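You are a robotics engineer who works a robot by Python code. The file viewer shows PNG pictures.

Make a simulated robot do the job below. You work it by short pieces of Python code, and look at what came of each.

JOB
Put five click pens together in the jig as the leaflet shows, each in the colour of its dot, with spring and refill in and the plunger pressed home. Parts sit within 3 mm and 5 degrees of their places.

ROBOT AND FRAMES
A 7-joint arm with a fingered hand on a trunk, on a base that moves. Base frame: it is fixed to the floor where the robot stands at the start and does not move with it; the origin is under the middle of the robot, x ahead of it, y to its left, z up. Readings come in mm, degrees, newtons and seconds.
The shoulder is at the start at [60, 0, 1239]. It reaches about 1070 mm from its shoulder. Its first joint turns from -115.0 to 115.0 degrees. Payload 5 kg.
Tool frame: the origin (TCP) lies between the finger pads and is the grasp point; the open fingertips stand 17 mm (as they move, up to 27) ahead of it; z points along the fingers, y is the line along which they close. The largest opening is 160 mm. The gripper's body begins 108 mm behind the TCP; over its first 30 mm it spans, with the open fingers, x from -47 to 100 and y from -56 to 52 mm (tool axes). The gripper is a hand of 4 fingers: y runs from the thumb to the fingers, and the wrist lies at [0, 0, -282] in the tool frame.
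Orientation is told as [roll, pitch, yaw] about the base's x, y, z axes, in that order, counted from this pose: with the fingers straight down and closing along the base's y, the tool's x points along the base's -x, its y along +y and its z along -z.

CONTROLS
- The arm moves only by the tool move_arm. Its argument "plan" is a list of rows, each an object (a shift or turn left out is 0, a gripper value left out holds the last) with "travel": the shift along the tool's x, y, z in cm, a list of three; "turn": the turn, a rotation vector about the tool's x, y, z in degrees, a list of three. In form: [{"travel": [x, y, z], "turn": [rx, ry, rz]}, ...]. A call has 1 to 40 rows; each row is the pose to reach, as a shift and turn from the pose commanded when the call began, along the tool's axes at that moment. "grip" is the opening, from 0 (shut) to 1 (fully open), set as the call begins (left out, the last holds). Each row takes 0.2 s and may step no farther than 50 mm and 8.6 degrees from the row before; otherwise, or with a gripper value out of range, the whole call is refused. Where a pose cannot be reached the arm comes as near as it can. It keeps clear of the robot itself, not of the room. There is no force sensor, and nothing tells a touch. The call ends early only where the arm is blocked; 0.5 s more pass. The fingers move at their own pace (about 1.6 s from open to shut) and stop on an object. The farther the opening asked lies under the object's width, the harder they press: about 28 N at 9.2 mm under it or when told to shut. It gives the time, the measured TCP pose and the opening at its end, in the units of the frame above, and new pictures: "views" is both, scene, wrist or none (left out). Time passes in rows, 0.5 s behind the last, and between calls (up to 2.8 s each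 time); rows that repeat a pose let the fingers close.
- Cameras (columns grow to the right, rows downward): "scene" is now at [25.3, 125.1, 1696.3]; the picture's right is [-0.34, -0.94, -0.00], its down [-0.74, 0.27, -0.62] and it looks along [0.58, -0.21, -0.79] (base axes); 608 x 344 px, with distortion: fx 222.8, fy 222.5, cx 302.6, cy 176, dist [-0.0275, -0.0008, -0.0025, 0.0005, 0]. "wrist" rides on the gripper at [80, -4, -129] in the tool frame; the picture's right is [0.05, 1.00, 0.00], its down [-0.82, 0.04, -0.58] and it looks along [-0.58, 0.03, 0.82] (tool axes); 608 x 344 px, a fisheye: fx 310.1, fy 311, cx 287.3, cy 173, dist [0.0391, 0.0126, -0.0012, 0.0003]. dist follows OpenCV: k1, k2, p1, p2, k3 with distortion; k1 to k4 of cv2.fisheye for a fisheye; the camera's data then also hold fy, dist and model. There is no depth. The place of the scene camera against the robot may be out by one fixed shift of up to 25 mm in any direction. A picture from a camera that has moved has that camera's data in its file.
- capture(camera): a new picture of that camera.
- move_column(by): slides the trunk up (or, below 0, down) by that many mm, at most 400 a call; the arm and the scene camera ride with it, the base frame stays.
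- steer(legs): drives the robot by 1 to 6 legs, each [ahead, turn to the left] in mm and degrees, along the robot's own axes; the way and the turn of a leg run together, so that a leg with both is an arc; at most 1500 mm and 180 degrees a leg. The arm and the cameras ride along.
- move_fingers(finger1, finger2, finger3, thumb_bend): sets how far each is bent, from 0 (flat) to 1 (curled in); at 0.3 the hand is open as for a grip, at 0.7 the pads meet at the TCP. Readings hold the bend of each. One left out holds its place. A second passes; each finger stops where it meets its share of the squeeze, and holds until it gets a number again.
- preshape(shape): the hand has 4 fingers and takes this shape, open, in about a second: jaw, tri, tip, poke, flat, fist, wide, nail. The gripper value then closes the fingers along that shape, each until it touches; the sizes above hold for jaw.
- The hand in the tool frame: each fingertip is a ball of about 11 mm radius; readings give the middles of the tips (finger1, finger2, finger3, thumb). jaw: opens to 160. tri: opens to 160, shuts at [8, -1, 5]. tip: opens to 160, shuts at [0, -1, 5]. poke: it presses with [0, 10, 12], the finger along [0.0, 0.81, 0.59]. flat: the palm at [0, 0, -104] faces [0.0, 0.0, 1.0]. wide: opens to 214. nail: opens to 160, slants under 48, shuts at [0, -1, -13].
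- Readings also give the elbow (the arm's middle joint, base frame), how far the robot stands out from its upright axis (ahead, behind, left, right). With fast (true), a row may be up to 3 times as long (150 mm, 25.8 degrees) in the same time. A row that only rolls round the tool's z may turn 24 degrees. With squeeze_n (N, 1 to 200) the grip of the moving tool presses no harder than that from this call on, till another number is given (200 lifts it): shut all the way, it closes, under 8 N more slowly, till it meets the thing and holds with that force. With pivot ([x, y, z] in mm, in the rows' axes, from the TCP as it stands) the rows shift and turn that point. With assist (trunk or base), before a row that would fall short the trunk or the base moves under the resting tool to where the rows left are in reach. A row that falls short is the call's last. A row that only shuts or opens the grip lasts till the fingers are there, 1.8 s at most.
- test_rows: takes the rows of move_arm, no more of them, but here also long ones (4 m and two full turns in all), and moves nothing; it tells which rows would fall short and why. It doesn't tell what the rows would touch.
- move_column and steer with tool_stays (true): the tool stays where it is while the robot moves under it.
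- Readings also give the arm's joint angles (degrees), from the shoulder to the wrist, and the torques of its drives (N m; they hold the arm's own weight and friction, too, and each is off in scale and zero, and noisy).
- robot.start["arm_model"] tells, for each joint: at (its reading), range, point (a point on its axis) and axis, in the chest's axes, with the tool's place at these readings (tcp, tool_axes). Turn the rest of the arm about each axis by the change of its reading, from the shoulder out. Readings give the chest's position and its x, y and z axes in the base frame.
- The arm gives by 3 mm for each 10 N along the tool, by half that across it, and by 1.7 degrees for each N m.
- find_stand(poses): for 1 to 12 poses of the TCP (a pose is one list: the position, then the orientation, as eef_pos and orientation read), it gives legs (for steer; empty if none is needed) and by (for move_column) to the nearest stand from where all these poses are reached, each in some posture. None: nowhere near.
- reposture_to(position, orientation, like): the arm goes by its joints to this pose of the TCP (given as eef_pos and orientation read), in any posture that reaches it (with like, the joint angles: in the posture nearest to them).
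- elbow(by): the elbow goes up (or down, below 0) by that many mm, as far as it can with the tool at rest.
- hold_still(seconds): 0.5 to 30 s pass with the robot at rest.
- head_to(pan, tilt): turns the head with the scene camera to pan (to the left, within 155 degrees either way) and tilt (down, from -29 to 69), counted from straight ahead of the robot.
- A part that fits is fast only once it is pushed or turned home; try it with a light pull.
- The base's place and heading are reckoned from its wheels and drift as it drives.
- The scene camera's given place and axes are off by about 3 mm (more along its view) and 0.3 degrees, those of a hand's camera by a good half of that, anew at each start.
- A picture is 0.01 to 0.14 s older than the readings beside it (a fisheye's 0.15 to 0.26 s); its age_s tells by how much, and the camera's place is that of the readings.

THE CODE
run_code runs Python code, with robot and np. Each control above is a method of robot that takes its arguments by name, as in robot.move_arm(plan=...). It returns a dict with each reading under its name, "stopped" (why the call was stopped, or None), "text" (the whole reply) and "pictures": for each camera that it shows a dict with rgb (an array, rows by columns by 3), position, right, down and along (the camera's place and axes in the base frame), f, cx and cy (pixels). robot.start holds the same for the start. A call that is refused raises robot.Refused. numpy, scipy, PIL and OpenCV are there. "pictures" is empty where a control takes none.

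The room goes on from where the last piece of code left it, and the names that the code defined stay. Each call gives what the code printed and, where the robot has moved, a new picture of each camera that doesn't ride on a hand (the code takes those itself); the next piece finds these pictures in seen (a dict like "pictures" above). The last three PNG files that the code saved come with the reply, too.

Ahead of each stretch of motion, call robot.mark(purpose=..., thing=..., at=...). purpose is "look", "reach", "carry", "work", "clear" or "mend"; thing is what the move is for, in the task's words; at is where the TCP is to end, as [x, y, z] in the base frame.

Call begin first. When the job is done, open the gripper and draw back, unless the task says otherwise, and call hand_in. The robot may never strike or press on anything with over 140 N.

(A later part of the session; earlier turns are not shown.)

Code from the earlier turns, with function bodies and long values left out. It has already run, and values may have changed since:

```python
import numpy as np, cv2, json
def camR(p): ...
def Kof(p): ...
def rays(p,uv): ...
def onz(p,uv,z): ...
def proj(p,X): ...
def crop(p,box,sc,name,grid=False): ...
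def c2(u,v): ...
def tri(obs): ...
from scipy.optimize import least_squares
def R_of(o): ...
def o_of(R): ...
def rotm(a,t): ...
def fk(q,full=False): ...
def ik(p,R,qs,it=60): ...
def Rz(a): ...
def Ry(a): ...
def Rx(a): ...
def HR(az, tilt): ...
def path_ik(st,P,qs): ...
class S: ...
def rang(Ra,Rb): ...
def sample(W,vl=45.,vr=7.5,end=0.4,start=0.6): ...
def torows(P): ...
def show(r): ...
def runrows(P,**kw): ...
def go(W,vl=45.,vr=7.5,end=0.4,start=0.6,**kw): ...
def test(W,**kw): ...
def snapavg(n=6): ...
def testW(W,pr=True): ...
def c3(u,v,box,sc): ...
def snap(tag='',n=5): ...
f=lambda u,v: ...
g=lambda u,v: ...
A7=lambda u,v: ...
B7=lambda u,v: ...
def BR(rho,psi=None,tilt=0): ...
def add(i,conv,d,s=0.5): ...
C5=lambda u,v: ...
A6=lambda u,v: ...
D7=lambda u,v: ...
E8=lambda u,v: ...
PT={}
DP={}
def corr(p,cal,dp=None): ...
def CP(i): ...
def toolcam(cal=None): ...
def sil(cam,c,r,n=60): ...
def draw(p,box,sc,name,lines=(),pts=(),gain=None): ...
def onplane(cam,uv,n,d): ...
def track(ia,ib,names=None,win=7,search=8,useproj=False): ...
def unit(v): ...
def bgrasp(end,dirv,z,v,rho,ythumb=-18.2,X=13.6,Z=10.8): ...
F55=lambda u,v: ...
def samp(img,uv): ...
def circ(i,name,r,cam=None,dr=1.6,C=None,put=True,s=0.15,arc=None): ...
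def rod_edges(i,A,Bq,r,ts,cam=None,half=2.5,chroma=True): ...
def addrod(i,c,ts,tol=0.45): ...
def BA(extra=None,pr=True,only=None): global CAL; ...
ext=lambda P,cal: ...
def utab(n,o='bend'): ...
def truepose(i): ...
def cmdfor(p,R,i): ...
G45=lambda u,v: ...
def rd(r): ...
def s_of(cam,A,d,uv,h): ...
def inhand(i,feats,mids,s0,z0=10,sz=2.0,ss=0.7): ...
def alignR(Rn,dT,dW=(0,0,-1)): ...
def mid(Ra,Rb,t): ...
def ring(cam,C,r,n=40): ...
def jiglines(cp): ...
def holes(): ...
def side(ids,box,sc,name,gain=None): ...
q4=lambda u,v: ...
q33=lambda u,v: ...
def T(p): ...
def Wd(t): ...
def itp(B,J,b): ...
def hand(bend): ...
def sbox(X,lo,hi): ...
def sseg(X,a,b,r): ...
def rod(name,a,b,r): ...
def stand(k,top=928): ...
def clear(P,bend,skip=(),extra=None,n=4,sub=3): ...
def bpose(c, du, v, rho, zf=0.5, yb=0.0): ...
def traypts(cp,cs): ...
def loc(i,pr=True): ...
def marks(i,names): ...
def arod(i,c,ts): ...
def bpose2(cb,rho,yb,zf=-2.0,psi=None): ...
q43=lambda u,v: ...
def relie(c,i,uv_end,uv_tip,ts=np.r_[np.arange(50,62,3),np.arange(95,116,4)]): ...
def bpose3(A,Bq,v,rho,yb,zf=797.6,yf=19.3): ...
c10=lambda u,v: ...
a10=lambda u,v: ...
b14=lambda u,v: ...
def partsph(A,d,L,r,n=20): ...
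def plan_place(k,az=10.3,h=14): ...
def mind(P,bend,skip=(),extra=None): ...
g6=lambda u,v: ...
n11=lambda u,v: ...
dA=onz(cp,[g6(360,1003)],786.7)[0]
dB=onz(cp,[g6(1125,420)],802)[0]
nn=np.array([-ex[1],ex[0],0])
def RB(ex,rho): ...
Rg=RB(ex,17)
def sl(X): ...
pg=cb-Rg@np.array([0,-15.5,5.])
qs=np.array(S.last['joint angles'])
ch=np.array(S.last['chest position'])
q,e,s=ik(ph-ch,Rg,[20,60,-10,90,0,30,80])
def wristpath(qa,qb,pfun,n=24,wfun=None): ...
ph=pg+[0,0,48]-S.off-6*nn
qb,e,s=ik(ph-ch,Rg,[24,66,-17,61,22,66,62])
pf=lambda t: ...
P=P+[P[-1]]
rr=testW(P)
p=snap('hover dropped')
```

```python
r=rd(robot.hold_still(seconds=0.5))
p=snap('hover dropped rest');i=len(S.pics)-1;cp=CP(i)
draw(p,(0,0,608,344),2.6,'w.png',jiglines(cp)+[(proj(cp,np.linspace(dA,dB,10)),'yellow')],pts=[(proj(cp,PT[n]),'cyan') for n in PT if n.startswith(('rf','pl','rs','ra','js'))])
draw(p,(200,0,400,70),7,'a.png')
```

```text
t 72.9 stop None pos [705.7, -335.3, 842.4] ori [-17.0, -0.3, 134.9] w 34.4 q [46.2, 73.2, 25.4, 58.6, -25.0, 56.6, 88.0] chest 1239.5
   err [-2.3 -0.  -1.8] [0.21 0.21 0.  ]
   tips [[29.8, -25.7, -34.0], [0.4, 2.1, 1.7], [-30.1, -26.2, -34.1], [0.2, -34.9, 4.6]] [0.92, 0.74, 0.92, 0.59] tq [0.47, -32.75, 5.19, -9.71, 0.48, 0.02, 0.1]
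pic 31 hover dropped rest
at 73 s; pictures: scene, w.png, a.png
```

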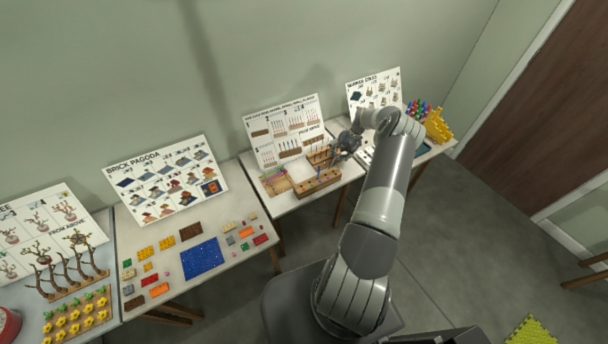

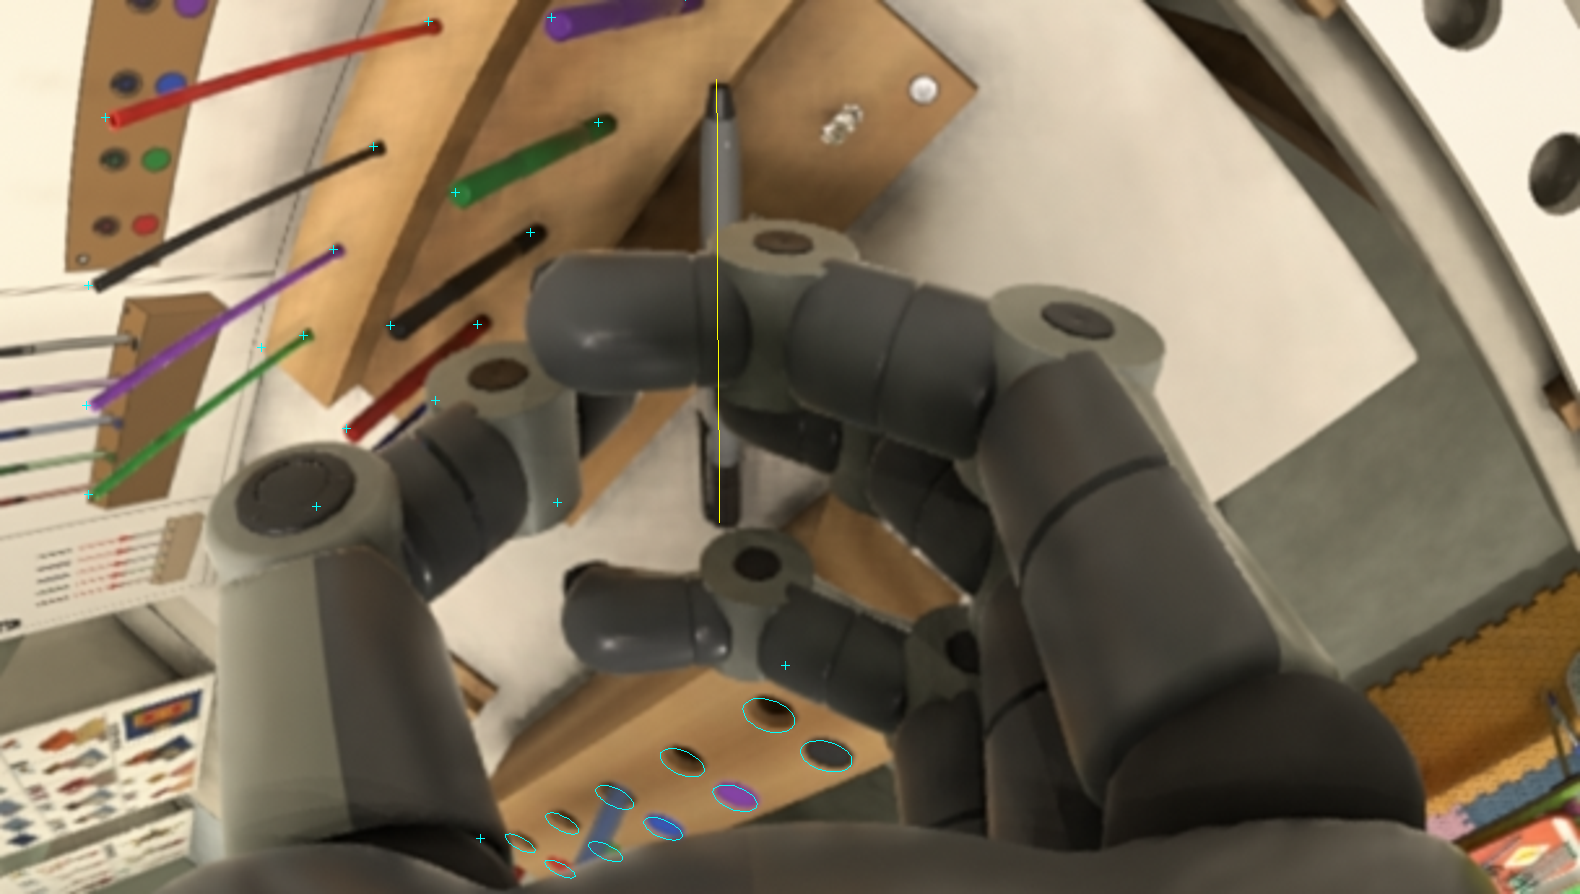

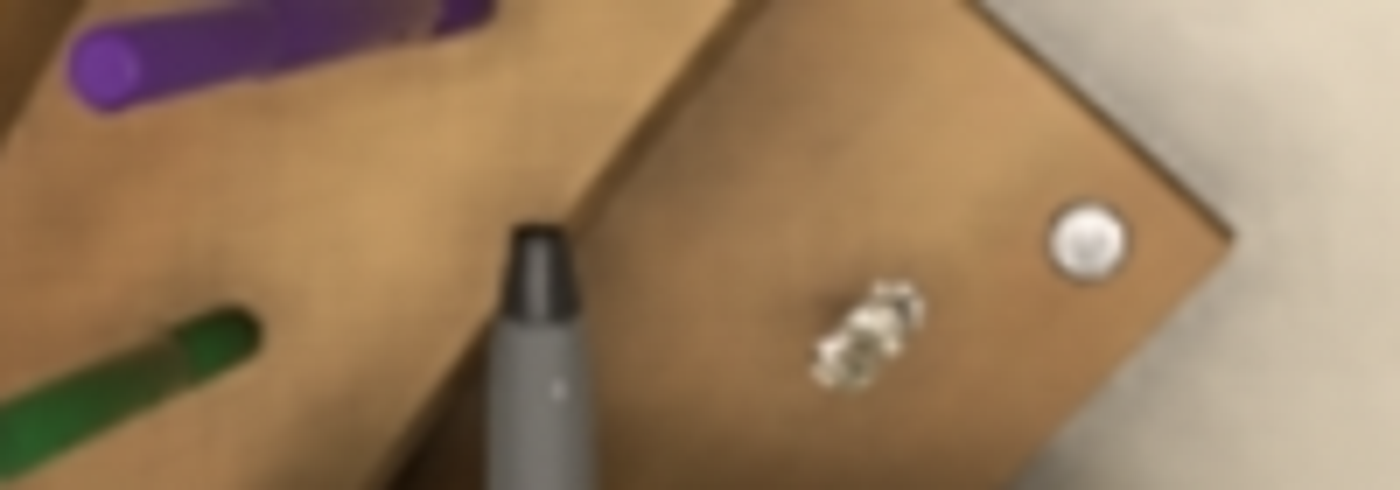

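```python
i=31
marks(i,['d4','h4','d3'])
add(i,f,{'rf0b':(307,335),'rf1b':(338,251),'rf2b':(377,148),'rf3b':(433,26),'pl3b':(604,125),'pl2b':(536,234),'pl1b':(481,323),'rf3t':(114,121),'rf2t':(96,286),'rf1t':(92,405),'rf0t':(94,495)},0.6)
loc(i)
r7=lambda u,v:c3(u,v,(200,0),7)
dB,e1=tri([(CP(29),g6(1125,420)),(CP(31),r7(540,228))]);dA,e2=tri([(CP(29),g6(360,1003)),(CP(31),f(722,523))]);print(T(dA),T(dB),e1,e2,np.linalg.norm(dB-dA))
r=rd(robot.move_fingers(finger1=1.0,finger2=0.80,finger3=1.0,thumb_bend=0.565))
```

```text
mark d4 rejected 7.18 42
  mark h4 rejected 7.04 36
loc 31 [ 0.71 -0.34  1.42  0.04  0.1   0.01] sd [0.2  0.21 0.23] res {'d3': [0.0, 0.3], 'rf0b': [0.3, 0.1], 'rf1b': [-0.2, -0.4], 'rf2b': [0.2, -0.2], 'rf3b': [-0.1, -0.8], 'pl3b': [-0.6, -0.2], 'pl2b': [-0.6, -0.2], 'pl1b': [-0.1, 0.5], 'rf3t': [0.1, -0.1], 'rf2t': [0.3, 0.4], 'rf1t': [0.4, 0.1], 'rf0t': [0.2, -0.5]}
[ 606.16 -373.91  787.47] [ 682.33 -484.39  802.64] [0.17, 0.17] [0.13, 0.13] 135.0466512813534
t 74.2 stop None pos [705.8, -335.2, 842.4] ori [-16.9, -0.2, 134.9] w 38.2 q [46.2, 73.2, 25.4, 58.6, -25.0, 56.6, 88.0] chest 1239.5
   err [-2.2  0.1 -1.8] [0.07 0.21 0.  ]
   tips [[30.3, -26.9, -41.0], [0.7, -7.4, -8.9], [-29.9, -27.3, -40.9], [-0.2, -38.9, 0.9]] [0.95, 0.79, 0.95, 0.41] tq [0.76, -32.88, 4.67, -9.33, 0.31, -0.15, 0.16]
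at 74 s; pictures: scene
```

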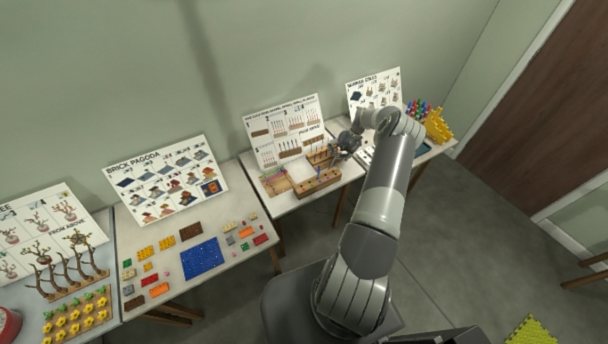

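```python
r=rd(robot.hold_still(seconds=0.7))
p=snap('scoop shape');i=len(S.pics)-1;cp=CP(31);tc=toolcam()
draw(p,(0,0,608,344),2.6,'w.png',[(sil(tc,t,rr),'cyan') for t,rr in zip(p['tips'],(10.4,10.4,10.4,11))])
```

```text
t 74.9 stop None pos [705.8, -335.2, 842.4] ori [-16.9, -0.2, 134.9] w 39.3 q [46.1, 73.2, 25.4, 58.6, -25.0, 56.6, 88.0] chest 1239.5
   err [-2.2  0.1 -1.8] [0.07 0.21 0.  ]
   tips [[30.7, -27.0, -45.4], [-0.2, -9.6, -10.0], [-30.6, -27.6, -44.6], [0.0, -36.0, -1.1]] [0.97, 0.8, 0.97, 0.42] tq [0.42, -32.18, 5.54, -9.72, 0.47, -0.21, 0.17]
pic 32 scoop shape
at 75 s; pictures: scene, w.png
```

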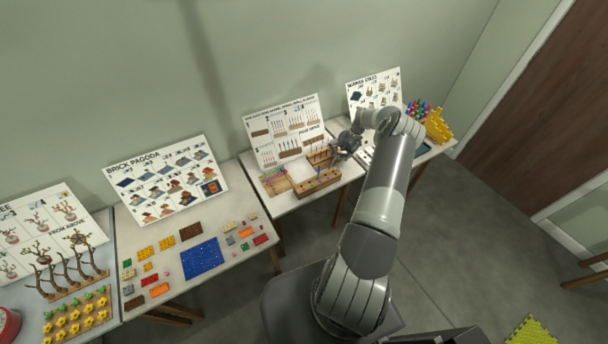

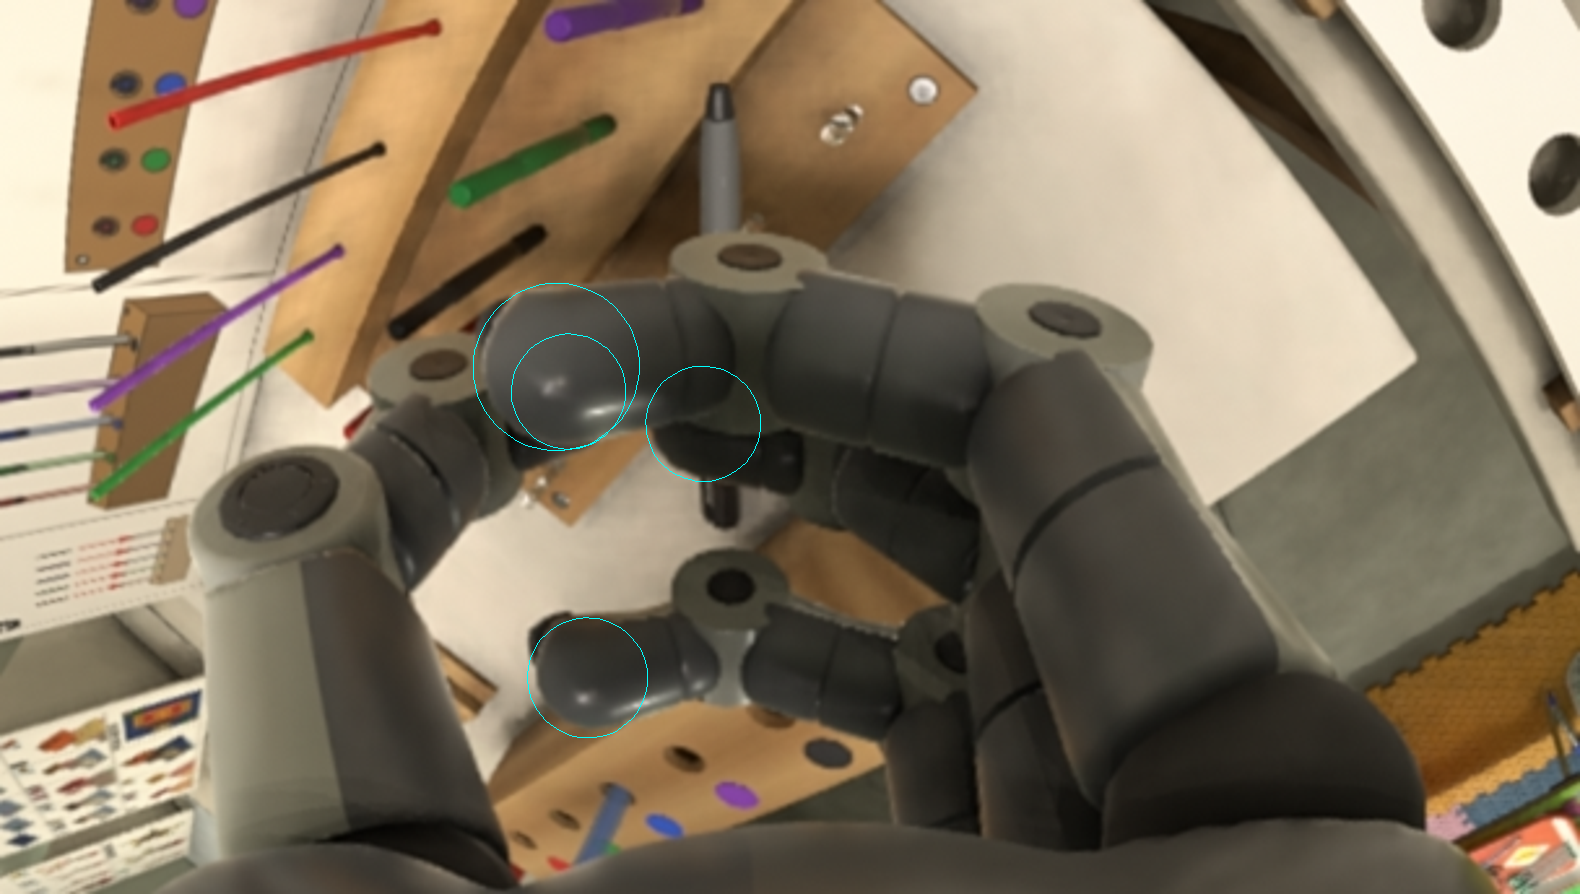

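```python
r=rd(robot.hold_still(seconds=1.2))
p=snap('scoop shape');i=len(S.pics)-1;tc=toolcam()
draw(p,(0,0,608,344),2.6,'w.png',[(sil(tc,t,rr),'cyan') for t,rr in zip(p['tips'],(10.4,10.4,10.4,11))])
print(r['text'])
```

```text
t 76.1 stop None pos [705.8, -335.2, 842.4] ori [-16.9, -0.2, 134.9] w 40.9 q [46.2, 73.2, 25.4, 58.6, -25.0, 56.6, 88.0] chest 1239.5
   err [-2.2  0.1 -1.8] [0.07 0.21 0.  ]
   tips [[30.2, -26.3, -50.8], [-0.2, -9.6, -10.0], [-30.3, -25.8, -49.7], [-0.4, -32.6, -4.8]] [0.99, 0.8, 0.99, 0.46] tq [0.11, -32.08, 6.05, -10.3, 0.49, -0.12, 0.19]
pic 33 scoop shape
time: 76.1
eef_pos: [705.8, -335.2, 842.4]
orientation: [-16.9, -0.2, 134.9]
gripper_width: 40.9
shape: fingers
bend: [0.99, 0.8, 0.99, 0.46]
fingertips: [[30.2, -26.3, -50.8], [-0.2, -9.6, -10.0], [-30.3, -25.8, -49.7], [-0.4, -32.6, -4.8]]
joint angles: [46.2, 73.2, 25.4, 58.6, -25.0, 56.6, 88.0]
joint torques: [0.11, -32.08, 6.05, -10.3, 0.49, -0.12, 0.19]
elbow: [336.1, -260.0, 1313.6]
trunk travel left (down, up): [-848.0, 142.0]
robot x, y, heading: [-0.4, -0.4, 0.1]
stands out: [767.0, 302.0, 345.0, 454.0]
chest position: [-0.1, -0.6, 1239.5]
chest axes: [[1.0, 0.0, -0.0001], [0.0, 1.0, 0.0001], [0.0001, -0.0001, 1.0]]
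head pan, tilt: [-20.0, 51.7]
at 76 s; pictures: scene, w.png
```

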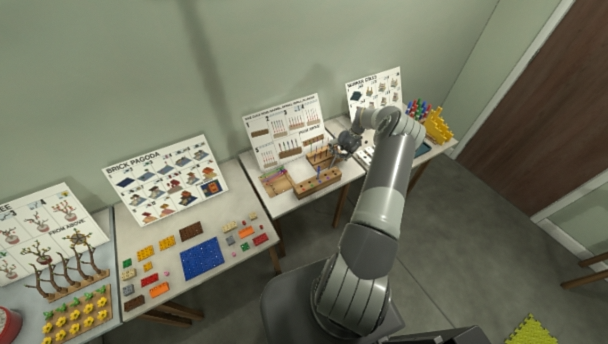

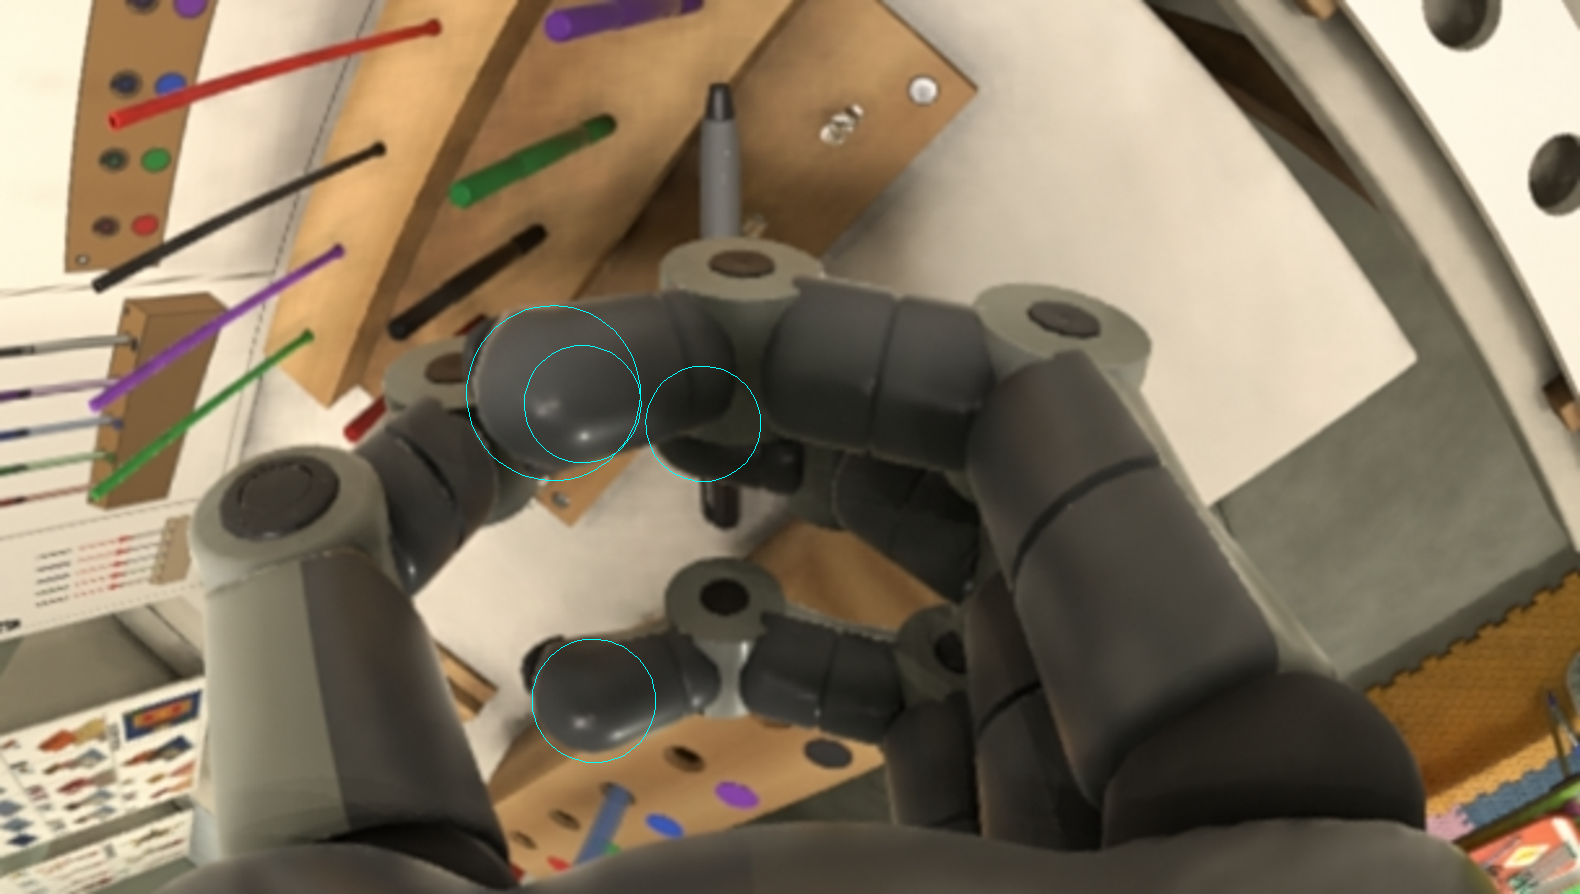

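```python
tc=toolcam();print('thumb dip',onplane(tc,[f(458,368),f(438,365),f(498,374)],[1,0,0],13))
r=rd(robot.move_fingers(thumb_bend=0.40))
r=rd(robot.hold_still(seconds=0.5))
p=snap('scoop shape');i=len(S.pics)-1
draw(p,(60,60,460,320),3,'w.png',[(sil(tc,t,rr),'cyan') for t,rr in zip(p['tips'],(10.4,10.4,10.4,11))])
```

```text
thumb dip [[ 13.   -51.85 -15.85]
 [ 13.   -55.82 -15.  ]
 [ 13.   -44.2  -17.46]]
t 77.4 stop None pos [705.8, -335.2, 842.4] ori [-16.9, -0.2, 134.9] w 54.8 q [46.1, 73.2, 25.4, 58.6, -25.0, 56.6, 88.0] chest 1239.5
   err [-2.2  0.1 -1.8] [0.07 0.21 0.  ]
   tips [[30.5, -24.7, -52.1], [-0.2, -9.6, -10.0], [-30.1, -24.8, -52.1], [-0.2, -57.8, 1.2]] [1.0, 0.8, 1.0, 0.38] tq [0.93, -31.94, 5.22, -9.24, 0.27, -0.08, 0.28]
t 77.9 stop None pos [705.8, -335.2, 842.4] ori [-16.9, -0.2, 134.9] w 55.5 q [46.2, 73.2, 25.4, 58.6, -25.0, 56.6, 88.0] chest 1239.5
   err [-2.2  0.1 -1.8] [0.07 0.21 0.  ]
   tips [[30.5, -24.7, -52.1], [-0.2, -9.6, -10.0], [-30.1, -24.8, -52.1], [-0.5, -61.2, 0.2]] [1.0, 0.8, 1.0, 0.39] tq [-0.19, -32.22, 5.53, -9.94, 0.47, -0.17, 0.06]
pic 34 scoop shape
at 78 s; pictures: scene, w.png
```

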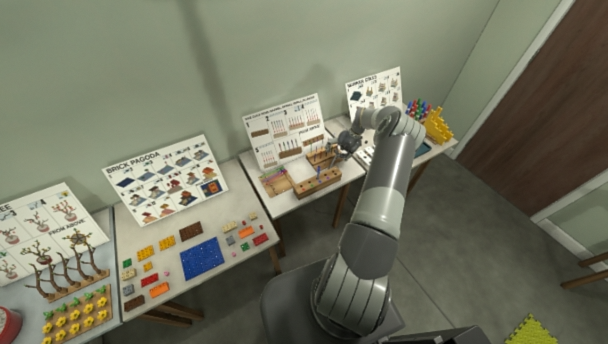

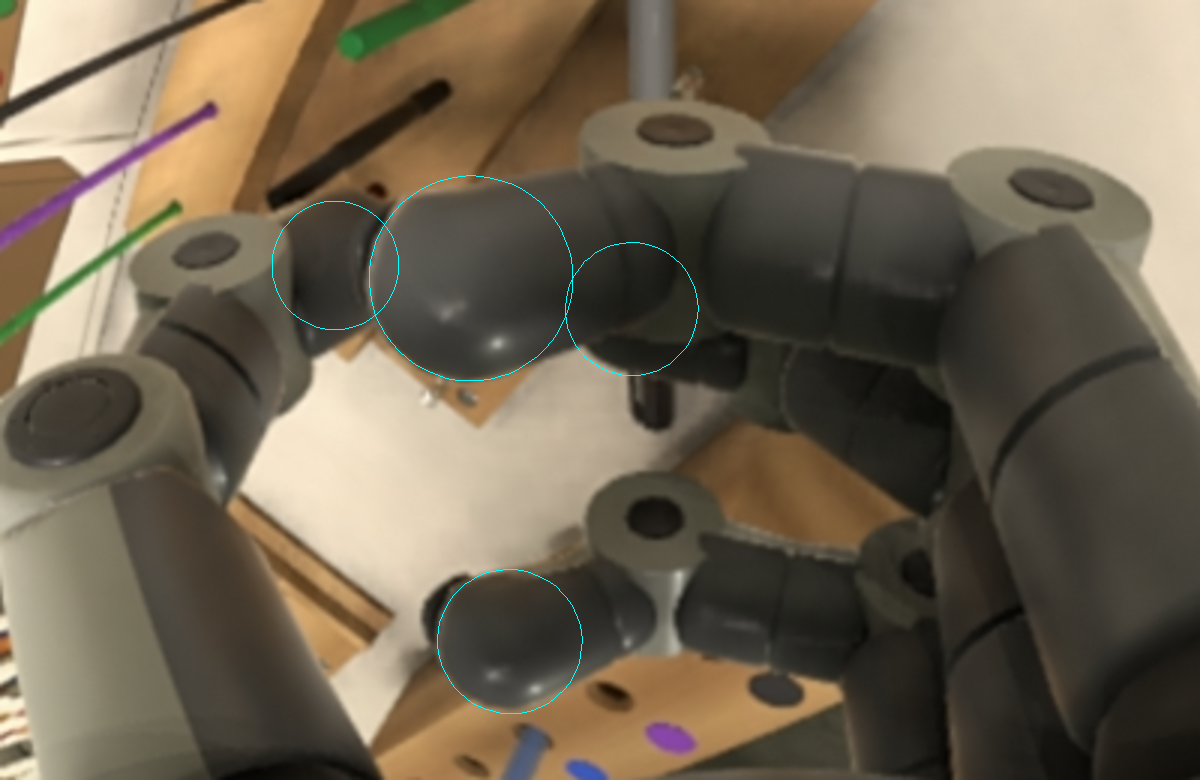

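```python
r=rd(robot.move_fingers(finger2=0.82,thumb_bend=0.44))
r=rd(robot.hold_still(seconds=0.8))
p=snap('scoop shape');i=len(S.pics)-1
draw(p,(60,60,460,320),3,'w.png',[(sil(tc,t,rr),'cyan') for t,rr in zip(p['tips'],(10.4,10.4,10.4,11))])
```

```text
t 79.2 stop None pos [705.8, -335.2, 842.4] ori [-16.9, -0.2, 134.9] w 52.9 q [46.2, 73.2, 25.4, 58.6, -25.0, 56.6, 88.0] chest 1239.5
   err [-2.2  0.1 -1.8] [0.07 0.21 0.  ]
   tips [[30.5, -24.7, -52.1], [-0.3, -11.9, -14.2], [-30.1, -24.8, -52.1], [0.9, -57.3, 0.2]] [1.0, 0.82, 1.0, 0.4] tq [0.27, -31.84, 5.25, -8.99, 0.46, -0.05, 0.16]
t 80.0 stop None pos [705.8, -335.2, 842.4] ori [-16.9, -0.2, 134.9] w 52.3 q [46.1, 73.2, 25.4, 58.6, -25.0, 56.6, 88.0] chest 1239.5
   err [-2.2  0.1 -1.8] [0.07 0.21 0.  ]
   tips [[30.5, -24.7, -52.1], [-0.3, -11.9, -14.2], [-30.1, -24.8, -52.1], [0.0, -55.7, 0.9]] [1.0, 0.82, 1.0, 0.4] tq [0.72, -31.67, 5.47, -9.06, 0.37, -0.06, 0.18]
pic 35 scoop shape
at 80 s; pictures: scene, w.png
```

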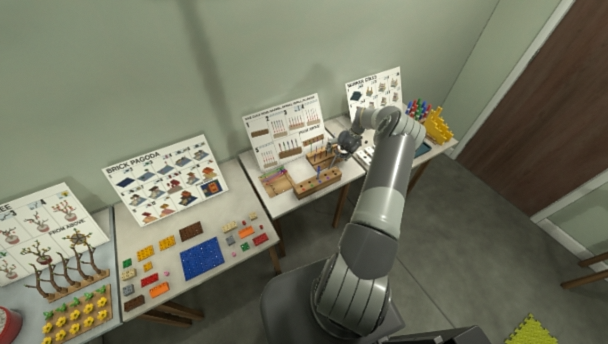

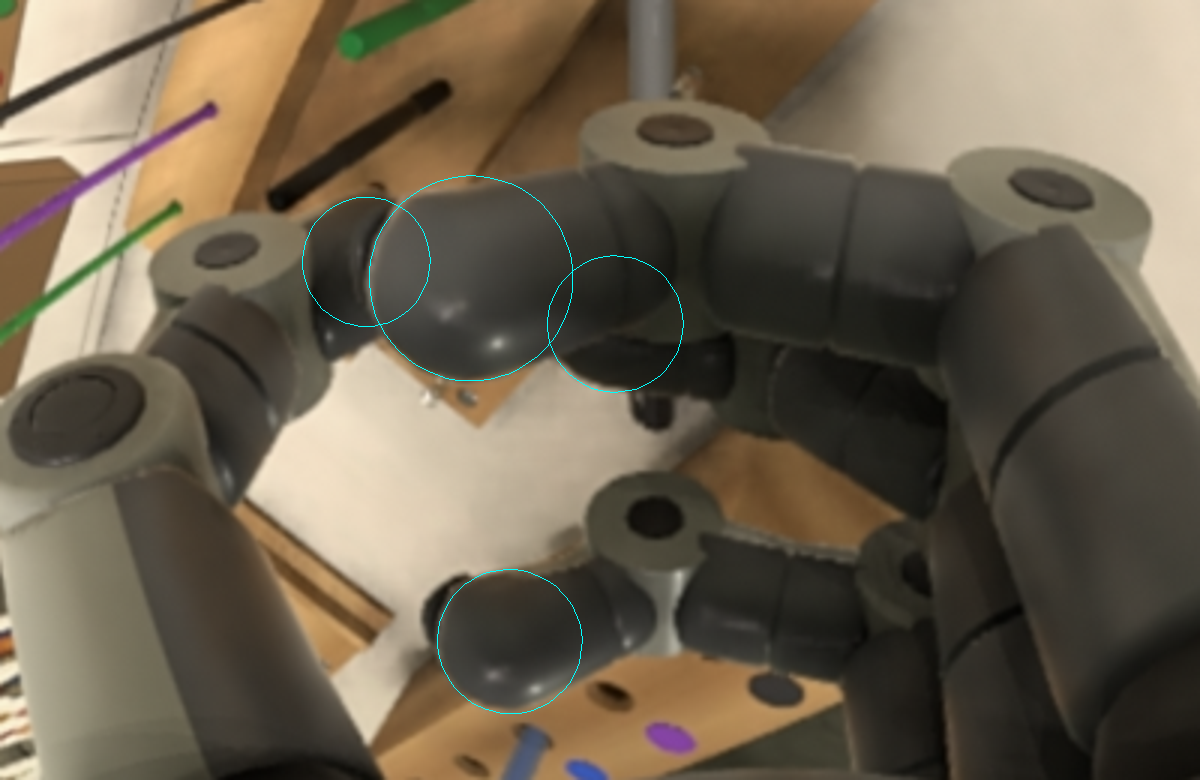

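```python
r=rd(robot.move_fingers(thumb_bend=0.495))
r=rd(robot.hold_still(seconds=1.0))
p=snap('scoop shape');i=len(S.pics)-1
draw(p,(60,60,460,320),3,'w.png',[(sil(tc,t,rr),'cyan') for t,rr in zip(p['tips'],(10.4,10.4,10.4,11))])
```

```text
t 80.9 stop None pos [705.8, -335.2, 842.4] ori [-16.9, -0.2, 134.9] w 50.0 q [46.1, 73.2, 25.4, 58.6, -25.0, 56.6, 88.0] chest 1239.5
   err [-2.2  0.1 -1.8] [0.07 0.21 0.  ]
   tips [[30.5, -24.7, -52.1], [-0.3, -11.9, -14.2], [-30.1, -24.8, -52.1], [0.2, -49.1, 0.5]] [1.0, 0.82, 1.0, 0.41] tq [0.58, -32.94, 5.68, -9.05, 0.41, -0.01, 0.15]
t 81.9 stop None pos [705.8, -335.2, 842.4] ori [-16.9, -0.2, 134.9] w 48.5 q [46.1, 73.2, 25.4, 58.6, -25.0, 56.6, 88.0] chest 1239.5
   err [-2.2  0.1 -1.8] [0.07 0.21 0.  ]
   tips [[30.5, -24.7, -52.1], [-0.3, -11.9, -14.2], [-30.1, -24.8, -52.1], [0.0, -46.7, -0.6]] [1.0, 0.82, 1.0, 0.42] tq [0.72, -31.96, 5.48, -9.81, 0.45, -0.08, 0.2]
pic 36 scoop shape
at 82 s; pictures: scene, w.png
```

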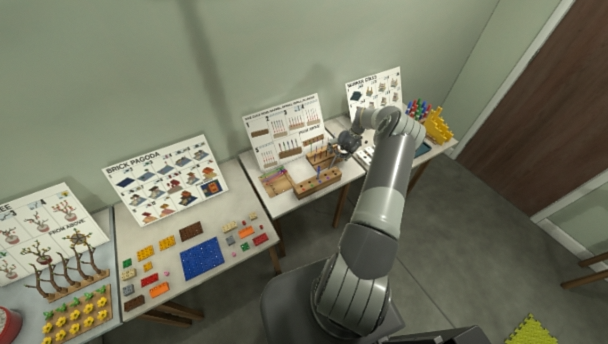

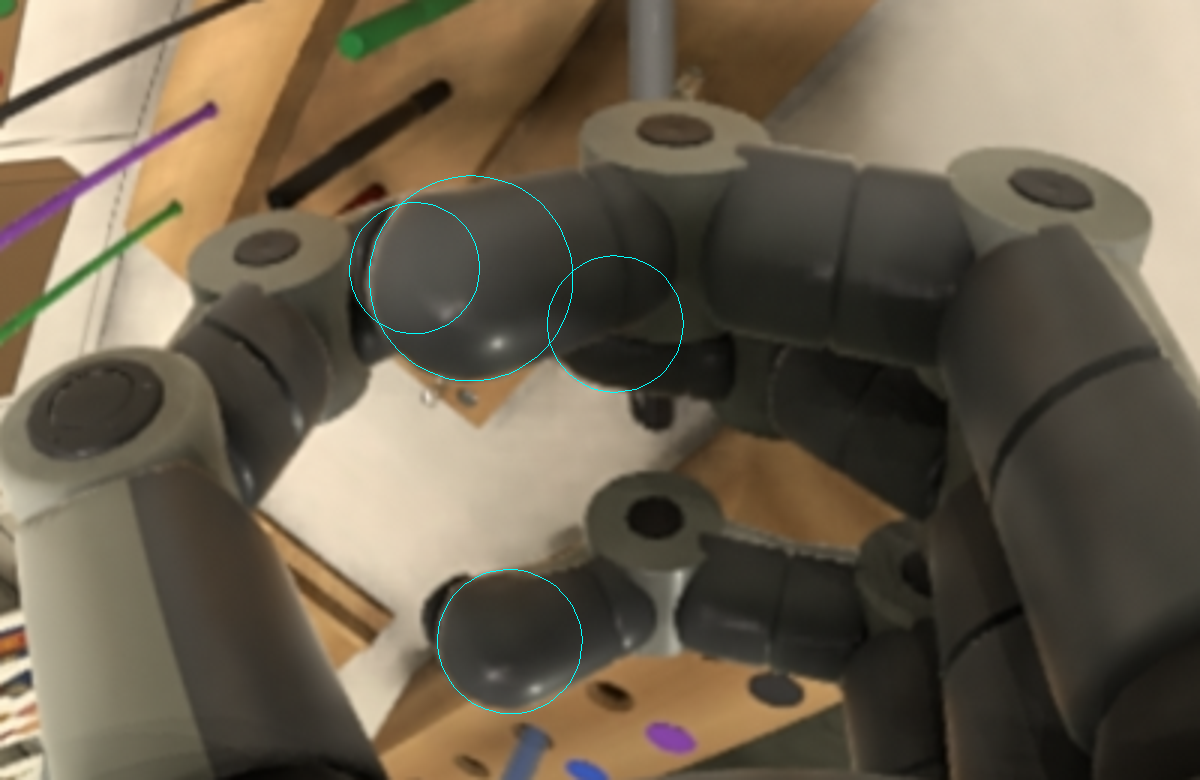

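```python
print(onplane(tc,[c3(267,247,(60,60),3)],[1,0,0],13),onplane(tc,[c3(97,410,(60,60),3)],[1,0,0],15))
hand0=hand
def hand(bend):
    if not isinstance(bend,dict): return hand0(bend)
    C=[];N=[]
    def seg(a,b,ra,rb,n,name):
        for t in np.linspace(0,1,n): C.append([*(np.array(a)*(1-t)+np.array(b)*t),ra*(1-t)+rb*t]);N.append(name)
    C0,N0=hand0(bend['b'])
    for c,n in zip(C0,N0):
        if not any(n.startswith(k) for k in bend if k!='b'): C.append(list(c));N.append(n)
    if 'f2' in bend:
        J=[(0,50,-104)]+[(0,*j) for j in bend['f2']];seg(J[0],J[1],14,13,7,'f2prox');seg(J[1],J[2],12,11,6,'f2mid');seg(J[2],J[3],11,10.4,5,'f2tip')
    if 'th' in bend:
        J=[(0,-38,-110)]+[(0,*j) for j in bend['th']];seg(J[0],J[1],20,16,7,'thprox');seg(J[1],J[2],16,13.5,6,'thmid');seg(J[2],J[3],13.5,11.2,5,'thtip')
    return np.array(C),N
HS={'b':[1,.82,1,.5],'f2':[(39,-46),(13,-17.5),(-12.5,-13.7)],'th':[(-66,-51),(-61,-15),(-45.5,-1)]}
ex=unit((dB-dA)*[1,1,0]);nn=np.array([-ex[1],ex[0],0])
for s_,rho in ((85,23),(86.5,24),(86,27)):
    cb=dA+(dB-dA)*s_/135;cb[2]=796.3+(s_-85)*.11
    Rg=RB(ex,rho);pg=cb-Rg@np.array([0,-22.7,-3.1])
    S_=S.p,S.R;S.p,S.R=pg+[0,0,45]-3*nn-S.off,Rg;clear([(pg-3*nn-S.off,Rg),(pg-S.off,Rg)],HS,n=8,sub=12);S.p,S.R=S_
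    print([sl(pg+Rg@[0,*t]) for t in HS['f2'][1:]+HS['th'][1:]])
```

```text
[[ 13.   -64.62 -17.15]] [[ 15.   -70.64 -58.6 ]]
2 rows; nearest: [(-1.5, 'rack2', 'thtip', 1), (2.1, 'sp2', 'thtip', 0), (2.8, 'rack1', 'f2tip', 1), (2.9, 'sp3', 'f2tip', 1), (3.1, 'pl2', 'thmid', 1), (3.1, 'table', 'f2mid', 0), (3.2, 'sp4', 'f1mid', 1), (19.2, 'pl3', 'thprox', 1)]
[array([ 84.5, -38.5, 795.6]), array([ 84.5, -13.5, 802.1]), array([ 84.5,  30.6, 822.2]), array([ 84.5,  21.8, 803.3])]
2 rows; nearest: [(-2.1, 'rack2', 'thtip', 1), (1.6, 'sp3', 'f2tip', 1), (1.9, 'sp4', 'f1mid', 1), (2.4, 'rack1', 'f2tip', 1), (2.6, 'table', 'f2mid', 1), (3.0, 'pl2', 'thmid', 1), (3.5, 'sp2', 'thtip', 0), (18.0, 'pl3', 'thmid', 1)]
[array([ 86. , -38.5, 795.1]), array([ 86. , -13.6, 802. ]), array([ 86. ,  30.1, 822.9]), array([ 86. ,  21.7, 803.8])]
2 rows; nearest: [(-1.1, 'rack2', 'thtip', 1), (0.5, 'table', 'f2mid', 0), (1.5, 'rack1', 'f2tip', 1), (1.5, 'sp4', 'f1mid', 1), (2.2, 'sp3', 'f2tip', 1), (2.8, 'sp2', 'thtip', 0), (4.5, 'pl2', 'thmid', 1), (19.1, 'pl3', 'thmid', 1)]
[array([ 85.5, -38.3, 793. ]), array([ 85.5, -13.9, 801.2]), array([ 85.5,  28.7, 824.4]), array([ 85.5,  21.3, 804.9])]
at 82 s; pictures: none, as the robot has not moved
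```

```python
r=rd(robot.move_fingers(thumb_bend=0.508))
s_=85.3;rho=25
cb=dA+(dB-dA)*s_/135;cb[2]=796.3
Rg=RB(ex,rho);pg=cb-Rg@np.array([0,-22.7,-3.1])-1.5*nn
pc,Rc=cmdfor(pg,Rg,31)
r=go([(pc+[0,0,36],Rc),(pc+[0,0,22],Rc)],vl=8,vr=3,end=0.2)
r=rd(robot.hold_still(seconds=0.5))
p=snap('dropped low hover');i=len(S.pics)-1;cp=CP(i)
draw(p,(0,0,608,344),2.6,'w.png',jiglines(cp)+[(proj(cp,np.linspace(dA,dB,10)),'yellow')],pts=[(proj(cp,PT[n]),'cyan') for n in PT if n.startswith(('rf','pl','rs','ra','js'))])
```

```text
t 82.9 stop None pos [705.8, -335.2, 842.4] ori [-16.9, -0.2, 134.9] w 47.0 q [46.2, 73.2, 25.4, 58.6, -25.0, 56.6, 88.0] chest 1239.5
   err [-2.2  0.1 -1.8] [0.07 0.21 0.  ]
   tips [[30.5, -24.7, -52.1], [-0.3, -11.9, -14.2], [-30.1, -24.8, -52.1], [0.0, -43.9, -1.1]] [1.0, 0.82, 1.0, 0.43] tq [0.81, -32.0, 4.81, -9.62, 0.39, -0.09, 0.08]
t 84.7 stop None pos [708.0, -333.6, 806.8] ori [-25.3, 0.5, 135.0] w 43.6 q [51.4, 79.2, 30.8, 57.5, -20.7, 52.2, 80.8] chest 1239.5
   err [-2.1  0.7  0.3] [-0.02 -0.13 -0.01]
t 85.2 stop None pos [707.9, -333.6, 807.0] ori [-25.3, 0.5, 135.0] w 42.8 q [51.4, 79.2, 30.8, 57.5, -20.7, 52.2, 80.9] chest 1239.5
   err [-2.2  0.7  0.5] [-0.02 -0.13 -0.01]
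   tips [[30.5, -24.7, -52.1], [-0.3, -11.9, -14.2], [-30.1, -24.8, -52.1], [0.7, -39.3, -5.5]] [1.0, 0.82, 1.0, 0.48] tq [1.05, -32.11, 6.5, -8.5, 0.61, 0.03, 0.13]
pic 37 dropped low hover
at 85 s; pictures: scene, w.png
```

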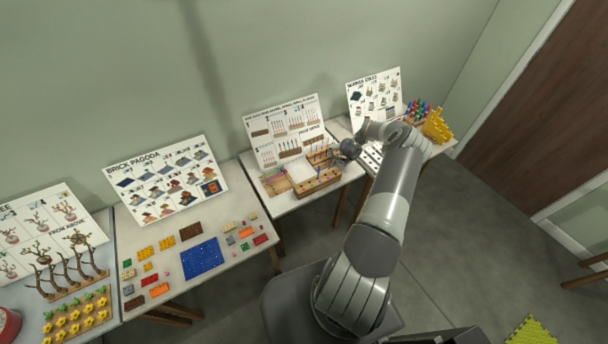

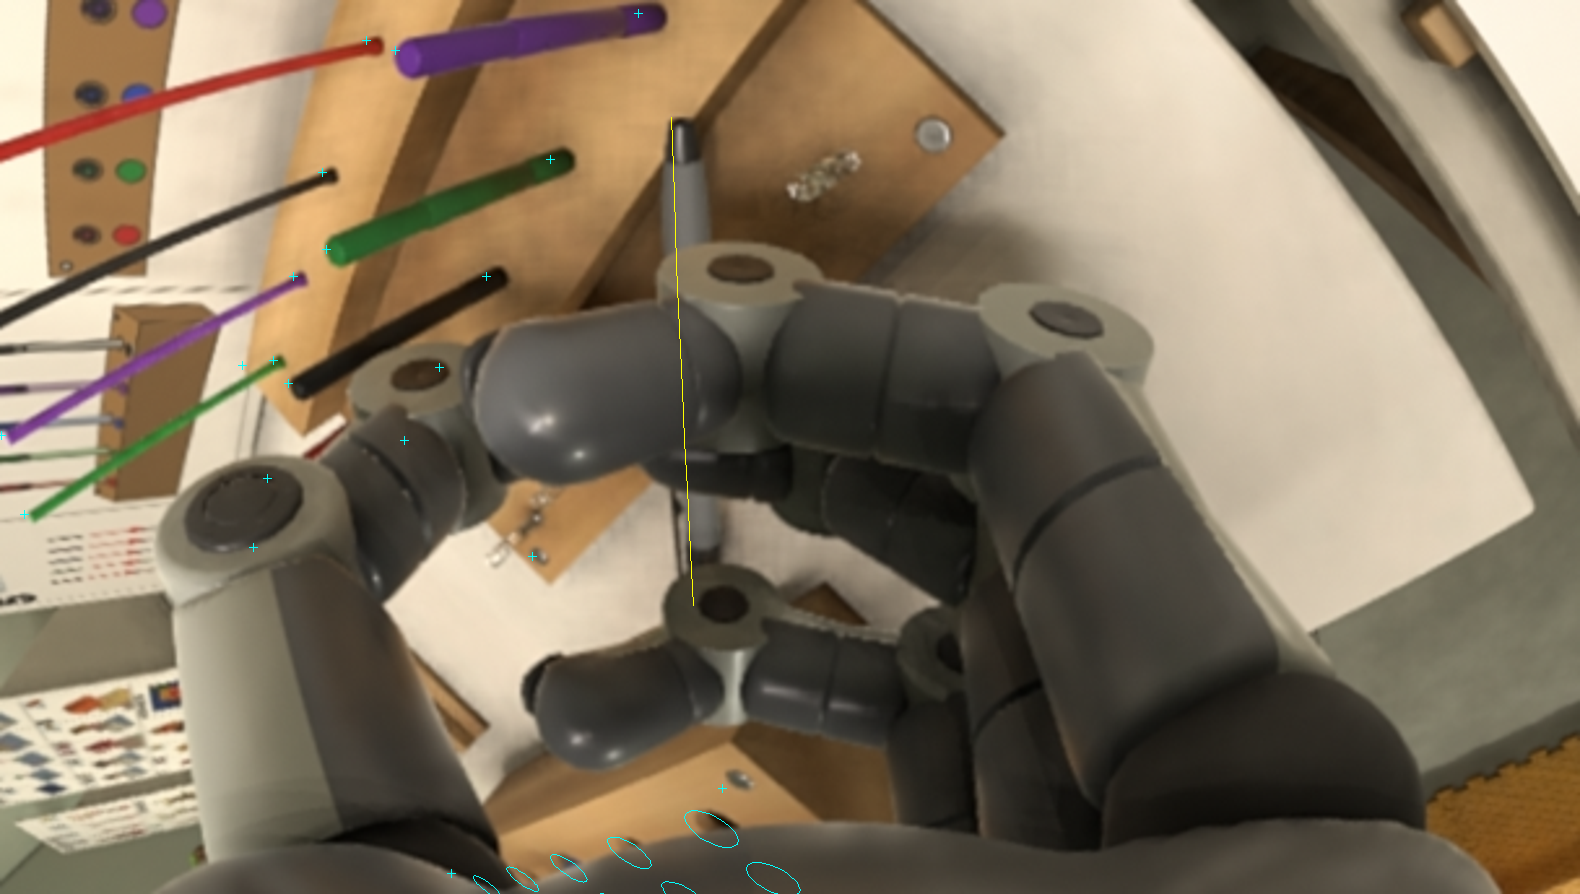

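```python
r=rd(robot.move_fingers(thumb_bend=0.455))
r=rd(robot.hold_still(seconds=1.0))
p=snap('dropped low hover');i=len(S.pics)-1
add(i,f,{'rf0b':(279,361),'rf1b':(300,278),'rf2b':(330,176),'rf3b':(375,46),'pl4b':(653,17),'pl3b':(562,160),'pl2b':(497,278),'rf0t':(33,517),'rscrewL':(540,556)},0.7)
loc(i);cp=CP(i);pt,Rt=truepose(i)
print('barrel in tool',Rt.T@(cb-pt),'want',Rg.T@(cb-pg-[0,0,22]))
draw(p,(0,0,608,344),2.6,'w.png',[(proj(cp,np.linspace(dA,dB,10)),'yellow')],pts=[(proj(cp,PT[n]),'cyan') for n in PT if n.startswith(('rf','pl','rs','ra','js'))])
```

```text
t 86.1 stop None pos [707.9, -333.6, 807.0] ori [-25.2, 0.5, 135.0] w 47.6 q [51.4, 79.2, 30.8, 57.5, -20.7, 52.2, 80.9] chest 1239.5
   err [-2.2  0.7  0.5] [-0.09 -0.06 -0.01]
   tips [[30.5, -24.7, -52.1], [-0.3, -11.9, -14.2], [-30.1, -24.8, -52.1], [0.0, -48.7, -1.5]] [1.0, 0.82, 1.0, 0.44] tq [0.43, -32.57, 6.46, -8.72, 0.52, -0.05, 0.09]
t 87.1 stop None pos [707.9, -333.6, 807.0] ori [-25.2, 0.5, 135.0] w 47.6 q [51.4, 79.2, 30.8, 57.5, -20.7, 52.2, 80.9] chest 1239.5
   err [-2.2  0.7  0.5] [-0.09 -0.06 -0.01]
   tips [[30.5, -24.7, -52.1], [-0.3, -11.9, -14.2], [-30.1, -24.8, -52.1], [0.0, -48.7, -1.5]] [1.0, 0.82, 1.0, 0.44] tq [1.09, -31.93, 6.59, -8.27, 0.56, 0.11, 0.25]
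pic 38 dropped low hover
loc 38 [1.7  0.85 1.22 0.02 0.07 0.01] sd [0.24 0.38 0.42] res {'rf0b': [0.7, 0.3], 'rf1b': [0.6, 0.2], 'rf2b': [0.5, -0.5], 'rf3b': [0.5, -1.3], 'pl4b': [-0.9, 0.1], 'pl3b': [-0.5, 0.6], 'pl2b': [-0.6, 0.0], 'rf0t': [-0.5, -0.0], 'rscrewL': [-0.2, 0.6]}
barrel in tool [ -0.46 -13.32  18.59] want [ -0.   -14.76  17.47]
at 87 s; pictures: scene, w.png
```

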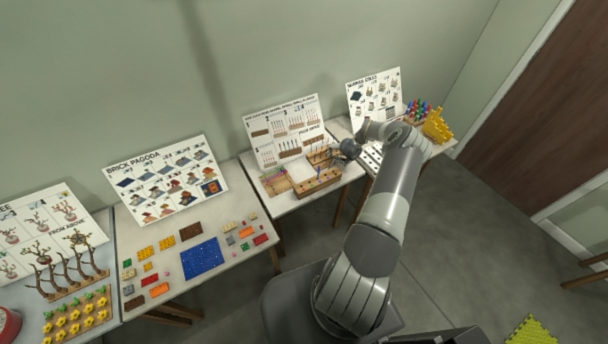

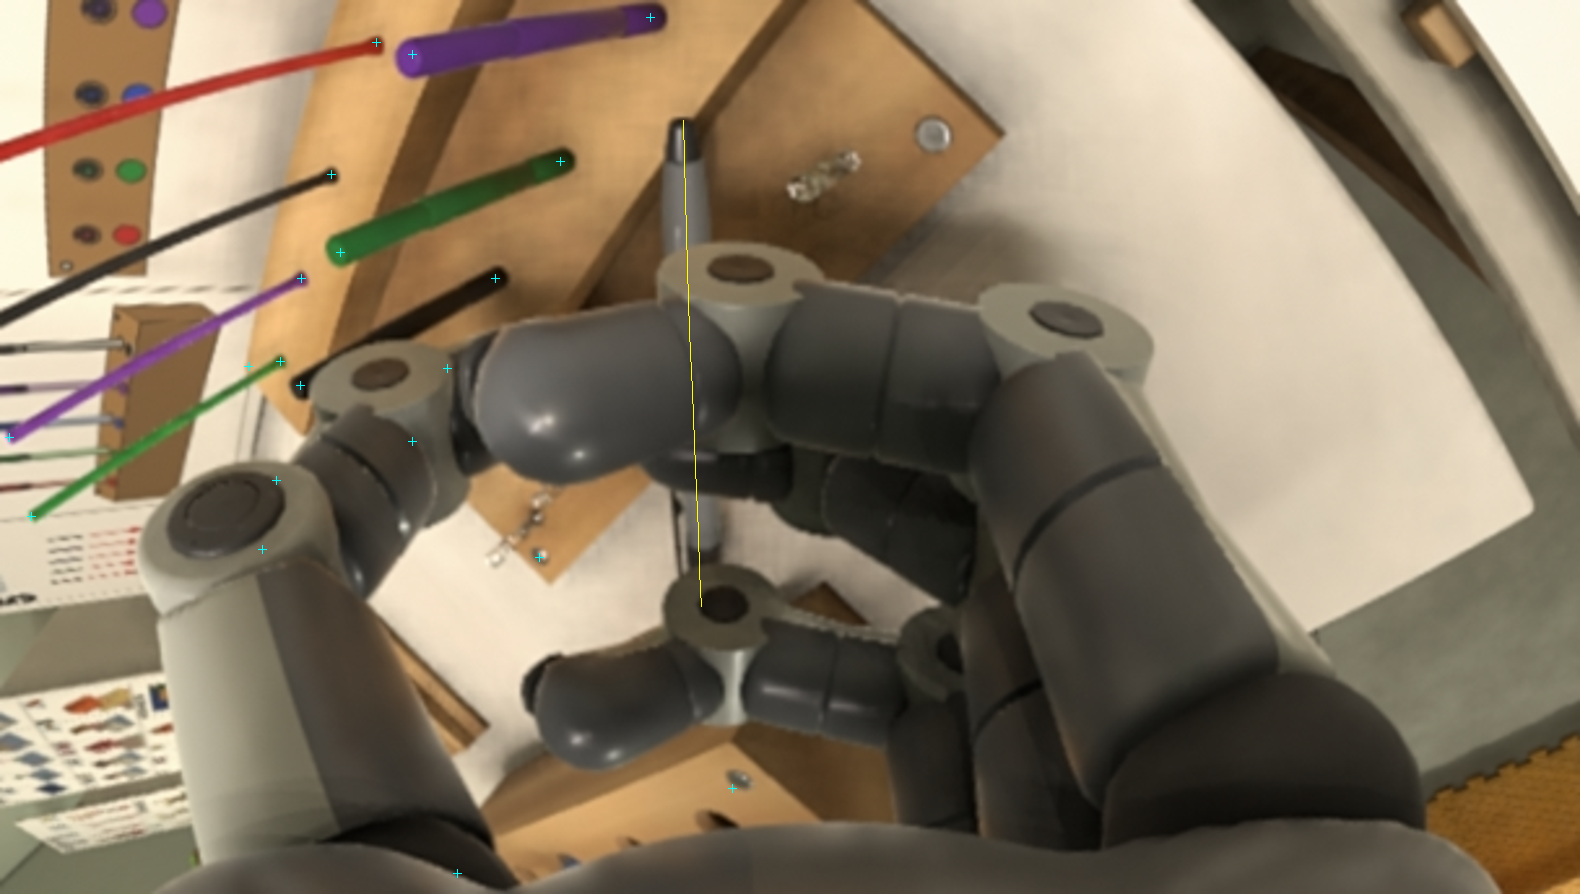

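```python
r=rd(robot.move_fingers(thumb_bend=0.47))
pc,Rc=cmdfor(pg,Rg,38);print(pc-S.p)
r=rd(go([(pc+[0,0,14],Rc),(pc,Rc)],vl=6,vr=3,end=0.3))
r=rd(robot.hold_still(seconds=0.5))
p=snap('around dropped');i=len(S.pics)-1;DP[i]=DP[38].copy();cp=CP(i)
draw(p,(0,0,608,344),2.6,'w.png',[(proj(cp,np.linspace(dA,dB,10)),'yellow')],pts=[(proj(cp,PT[n]),'cyan') for n in PT if n.startswith(('rf','pl','rs','ra','js'))])
```

```text
t 88.1 stop None pos [707.9, -333.6, 807.1] ori [-25.2, 0.5, 135.0] w 45.9 q [51.4, 79.2, 30.8, 57.5, -20.7, 52.2, 80.9] chest 1239.5
   err [-2.2  0.7  0.6] [-0.09 -0.06 -0.01]
   tips [[30.5, -24.7, -52.1], [-0.3, -11.9, -14.2], [-30.1, -24.8, -52.1], [0.3, -44.4, -3.2]] [1.0, 0.82, 1.0, 0.45] tq [0.55, -32.05, 6.25, -8.78, 0.62, 0.02, 0.09]
[ -0.91  -0.24 -23.59]
t 89.7 stop None pos [707.6, -333.8, 782.3] ori [-25.0, 0.0, 135.0] w 45.2 q [50.5, 82.3, 30.1, 54.6, -20.6, 52.4, 80.0] chest 1239.5
   err [-1.6  0.8 -0.6] [-0.08  0.07  0.25]
t 89.7 stop None pos [707.6, -333.8, 782.3] ori [-25.0, 0.0, 135.0] w 45.2 q [50.5, 82.3, 30.1, 54.6, -20.6, 52.4, 80.0] chest 1239.5
   err [-1.6  0.8 -0.6] [-0.08  0.07  0.25]
   tips [[30.5, -24.7, -52.1], [-0.3, -11.9, -14.2], [-30.1, -24.8, -52.1], [-0.1, -44.0, -4.1]] [1.0, 0.82, 1.0, 0.46] tq [0.33, -32.12, 6.43, -7.71, 0.55, -0.03, 0.15]
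t 90.2 stop None pos [707.6, -333.7, 782.4] ori [-25.1, 0.0, 135.0] w 45.2 q [50.5, 82.3, 30.1, 54.6, -20.6, 52.3, 80.0] chest 1239.5
   err [-1.6  0.9 -0.5] [-0.01  0.    0.25]
   tips [[30.5, -24.7, -52.1], [-0.3, -11.9, -14.2], [-30.1, -24.8, -52.1], [-0.1, -44.0, -4.1]] [1.0, 0.82, 1.0, 0.46] tq [0.22, -31.53, 6.5, -7.92, 0.67, -0.03, 0.15]
pic 39 around dropped
at 90 s; pictures: scene, w.png
```

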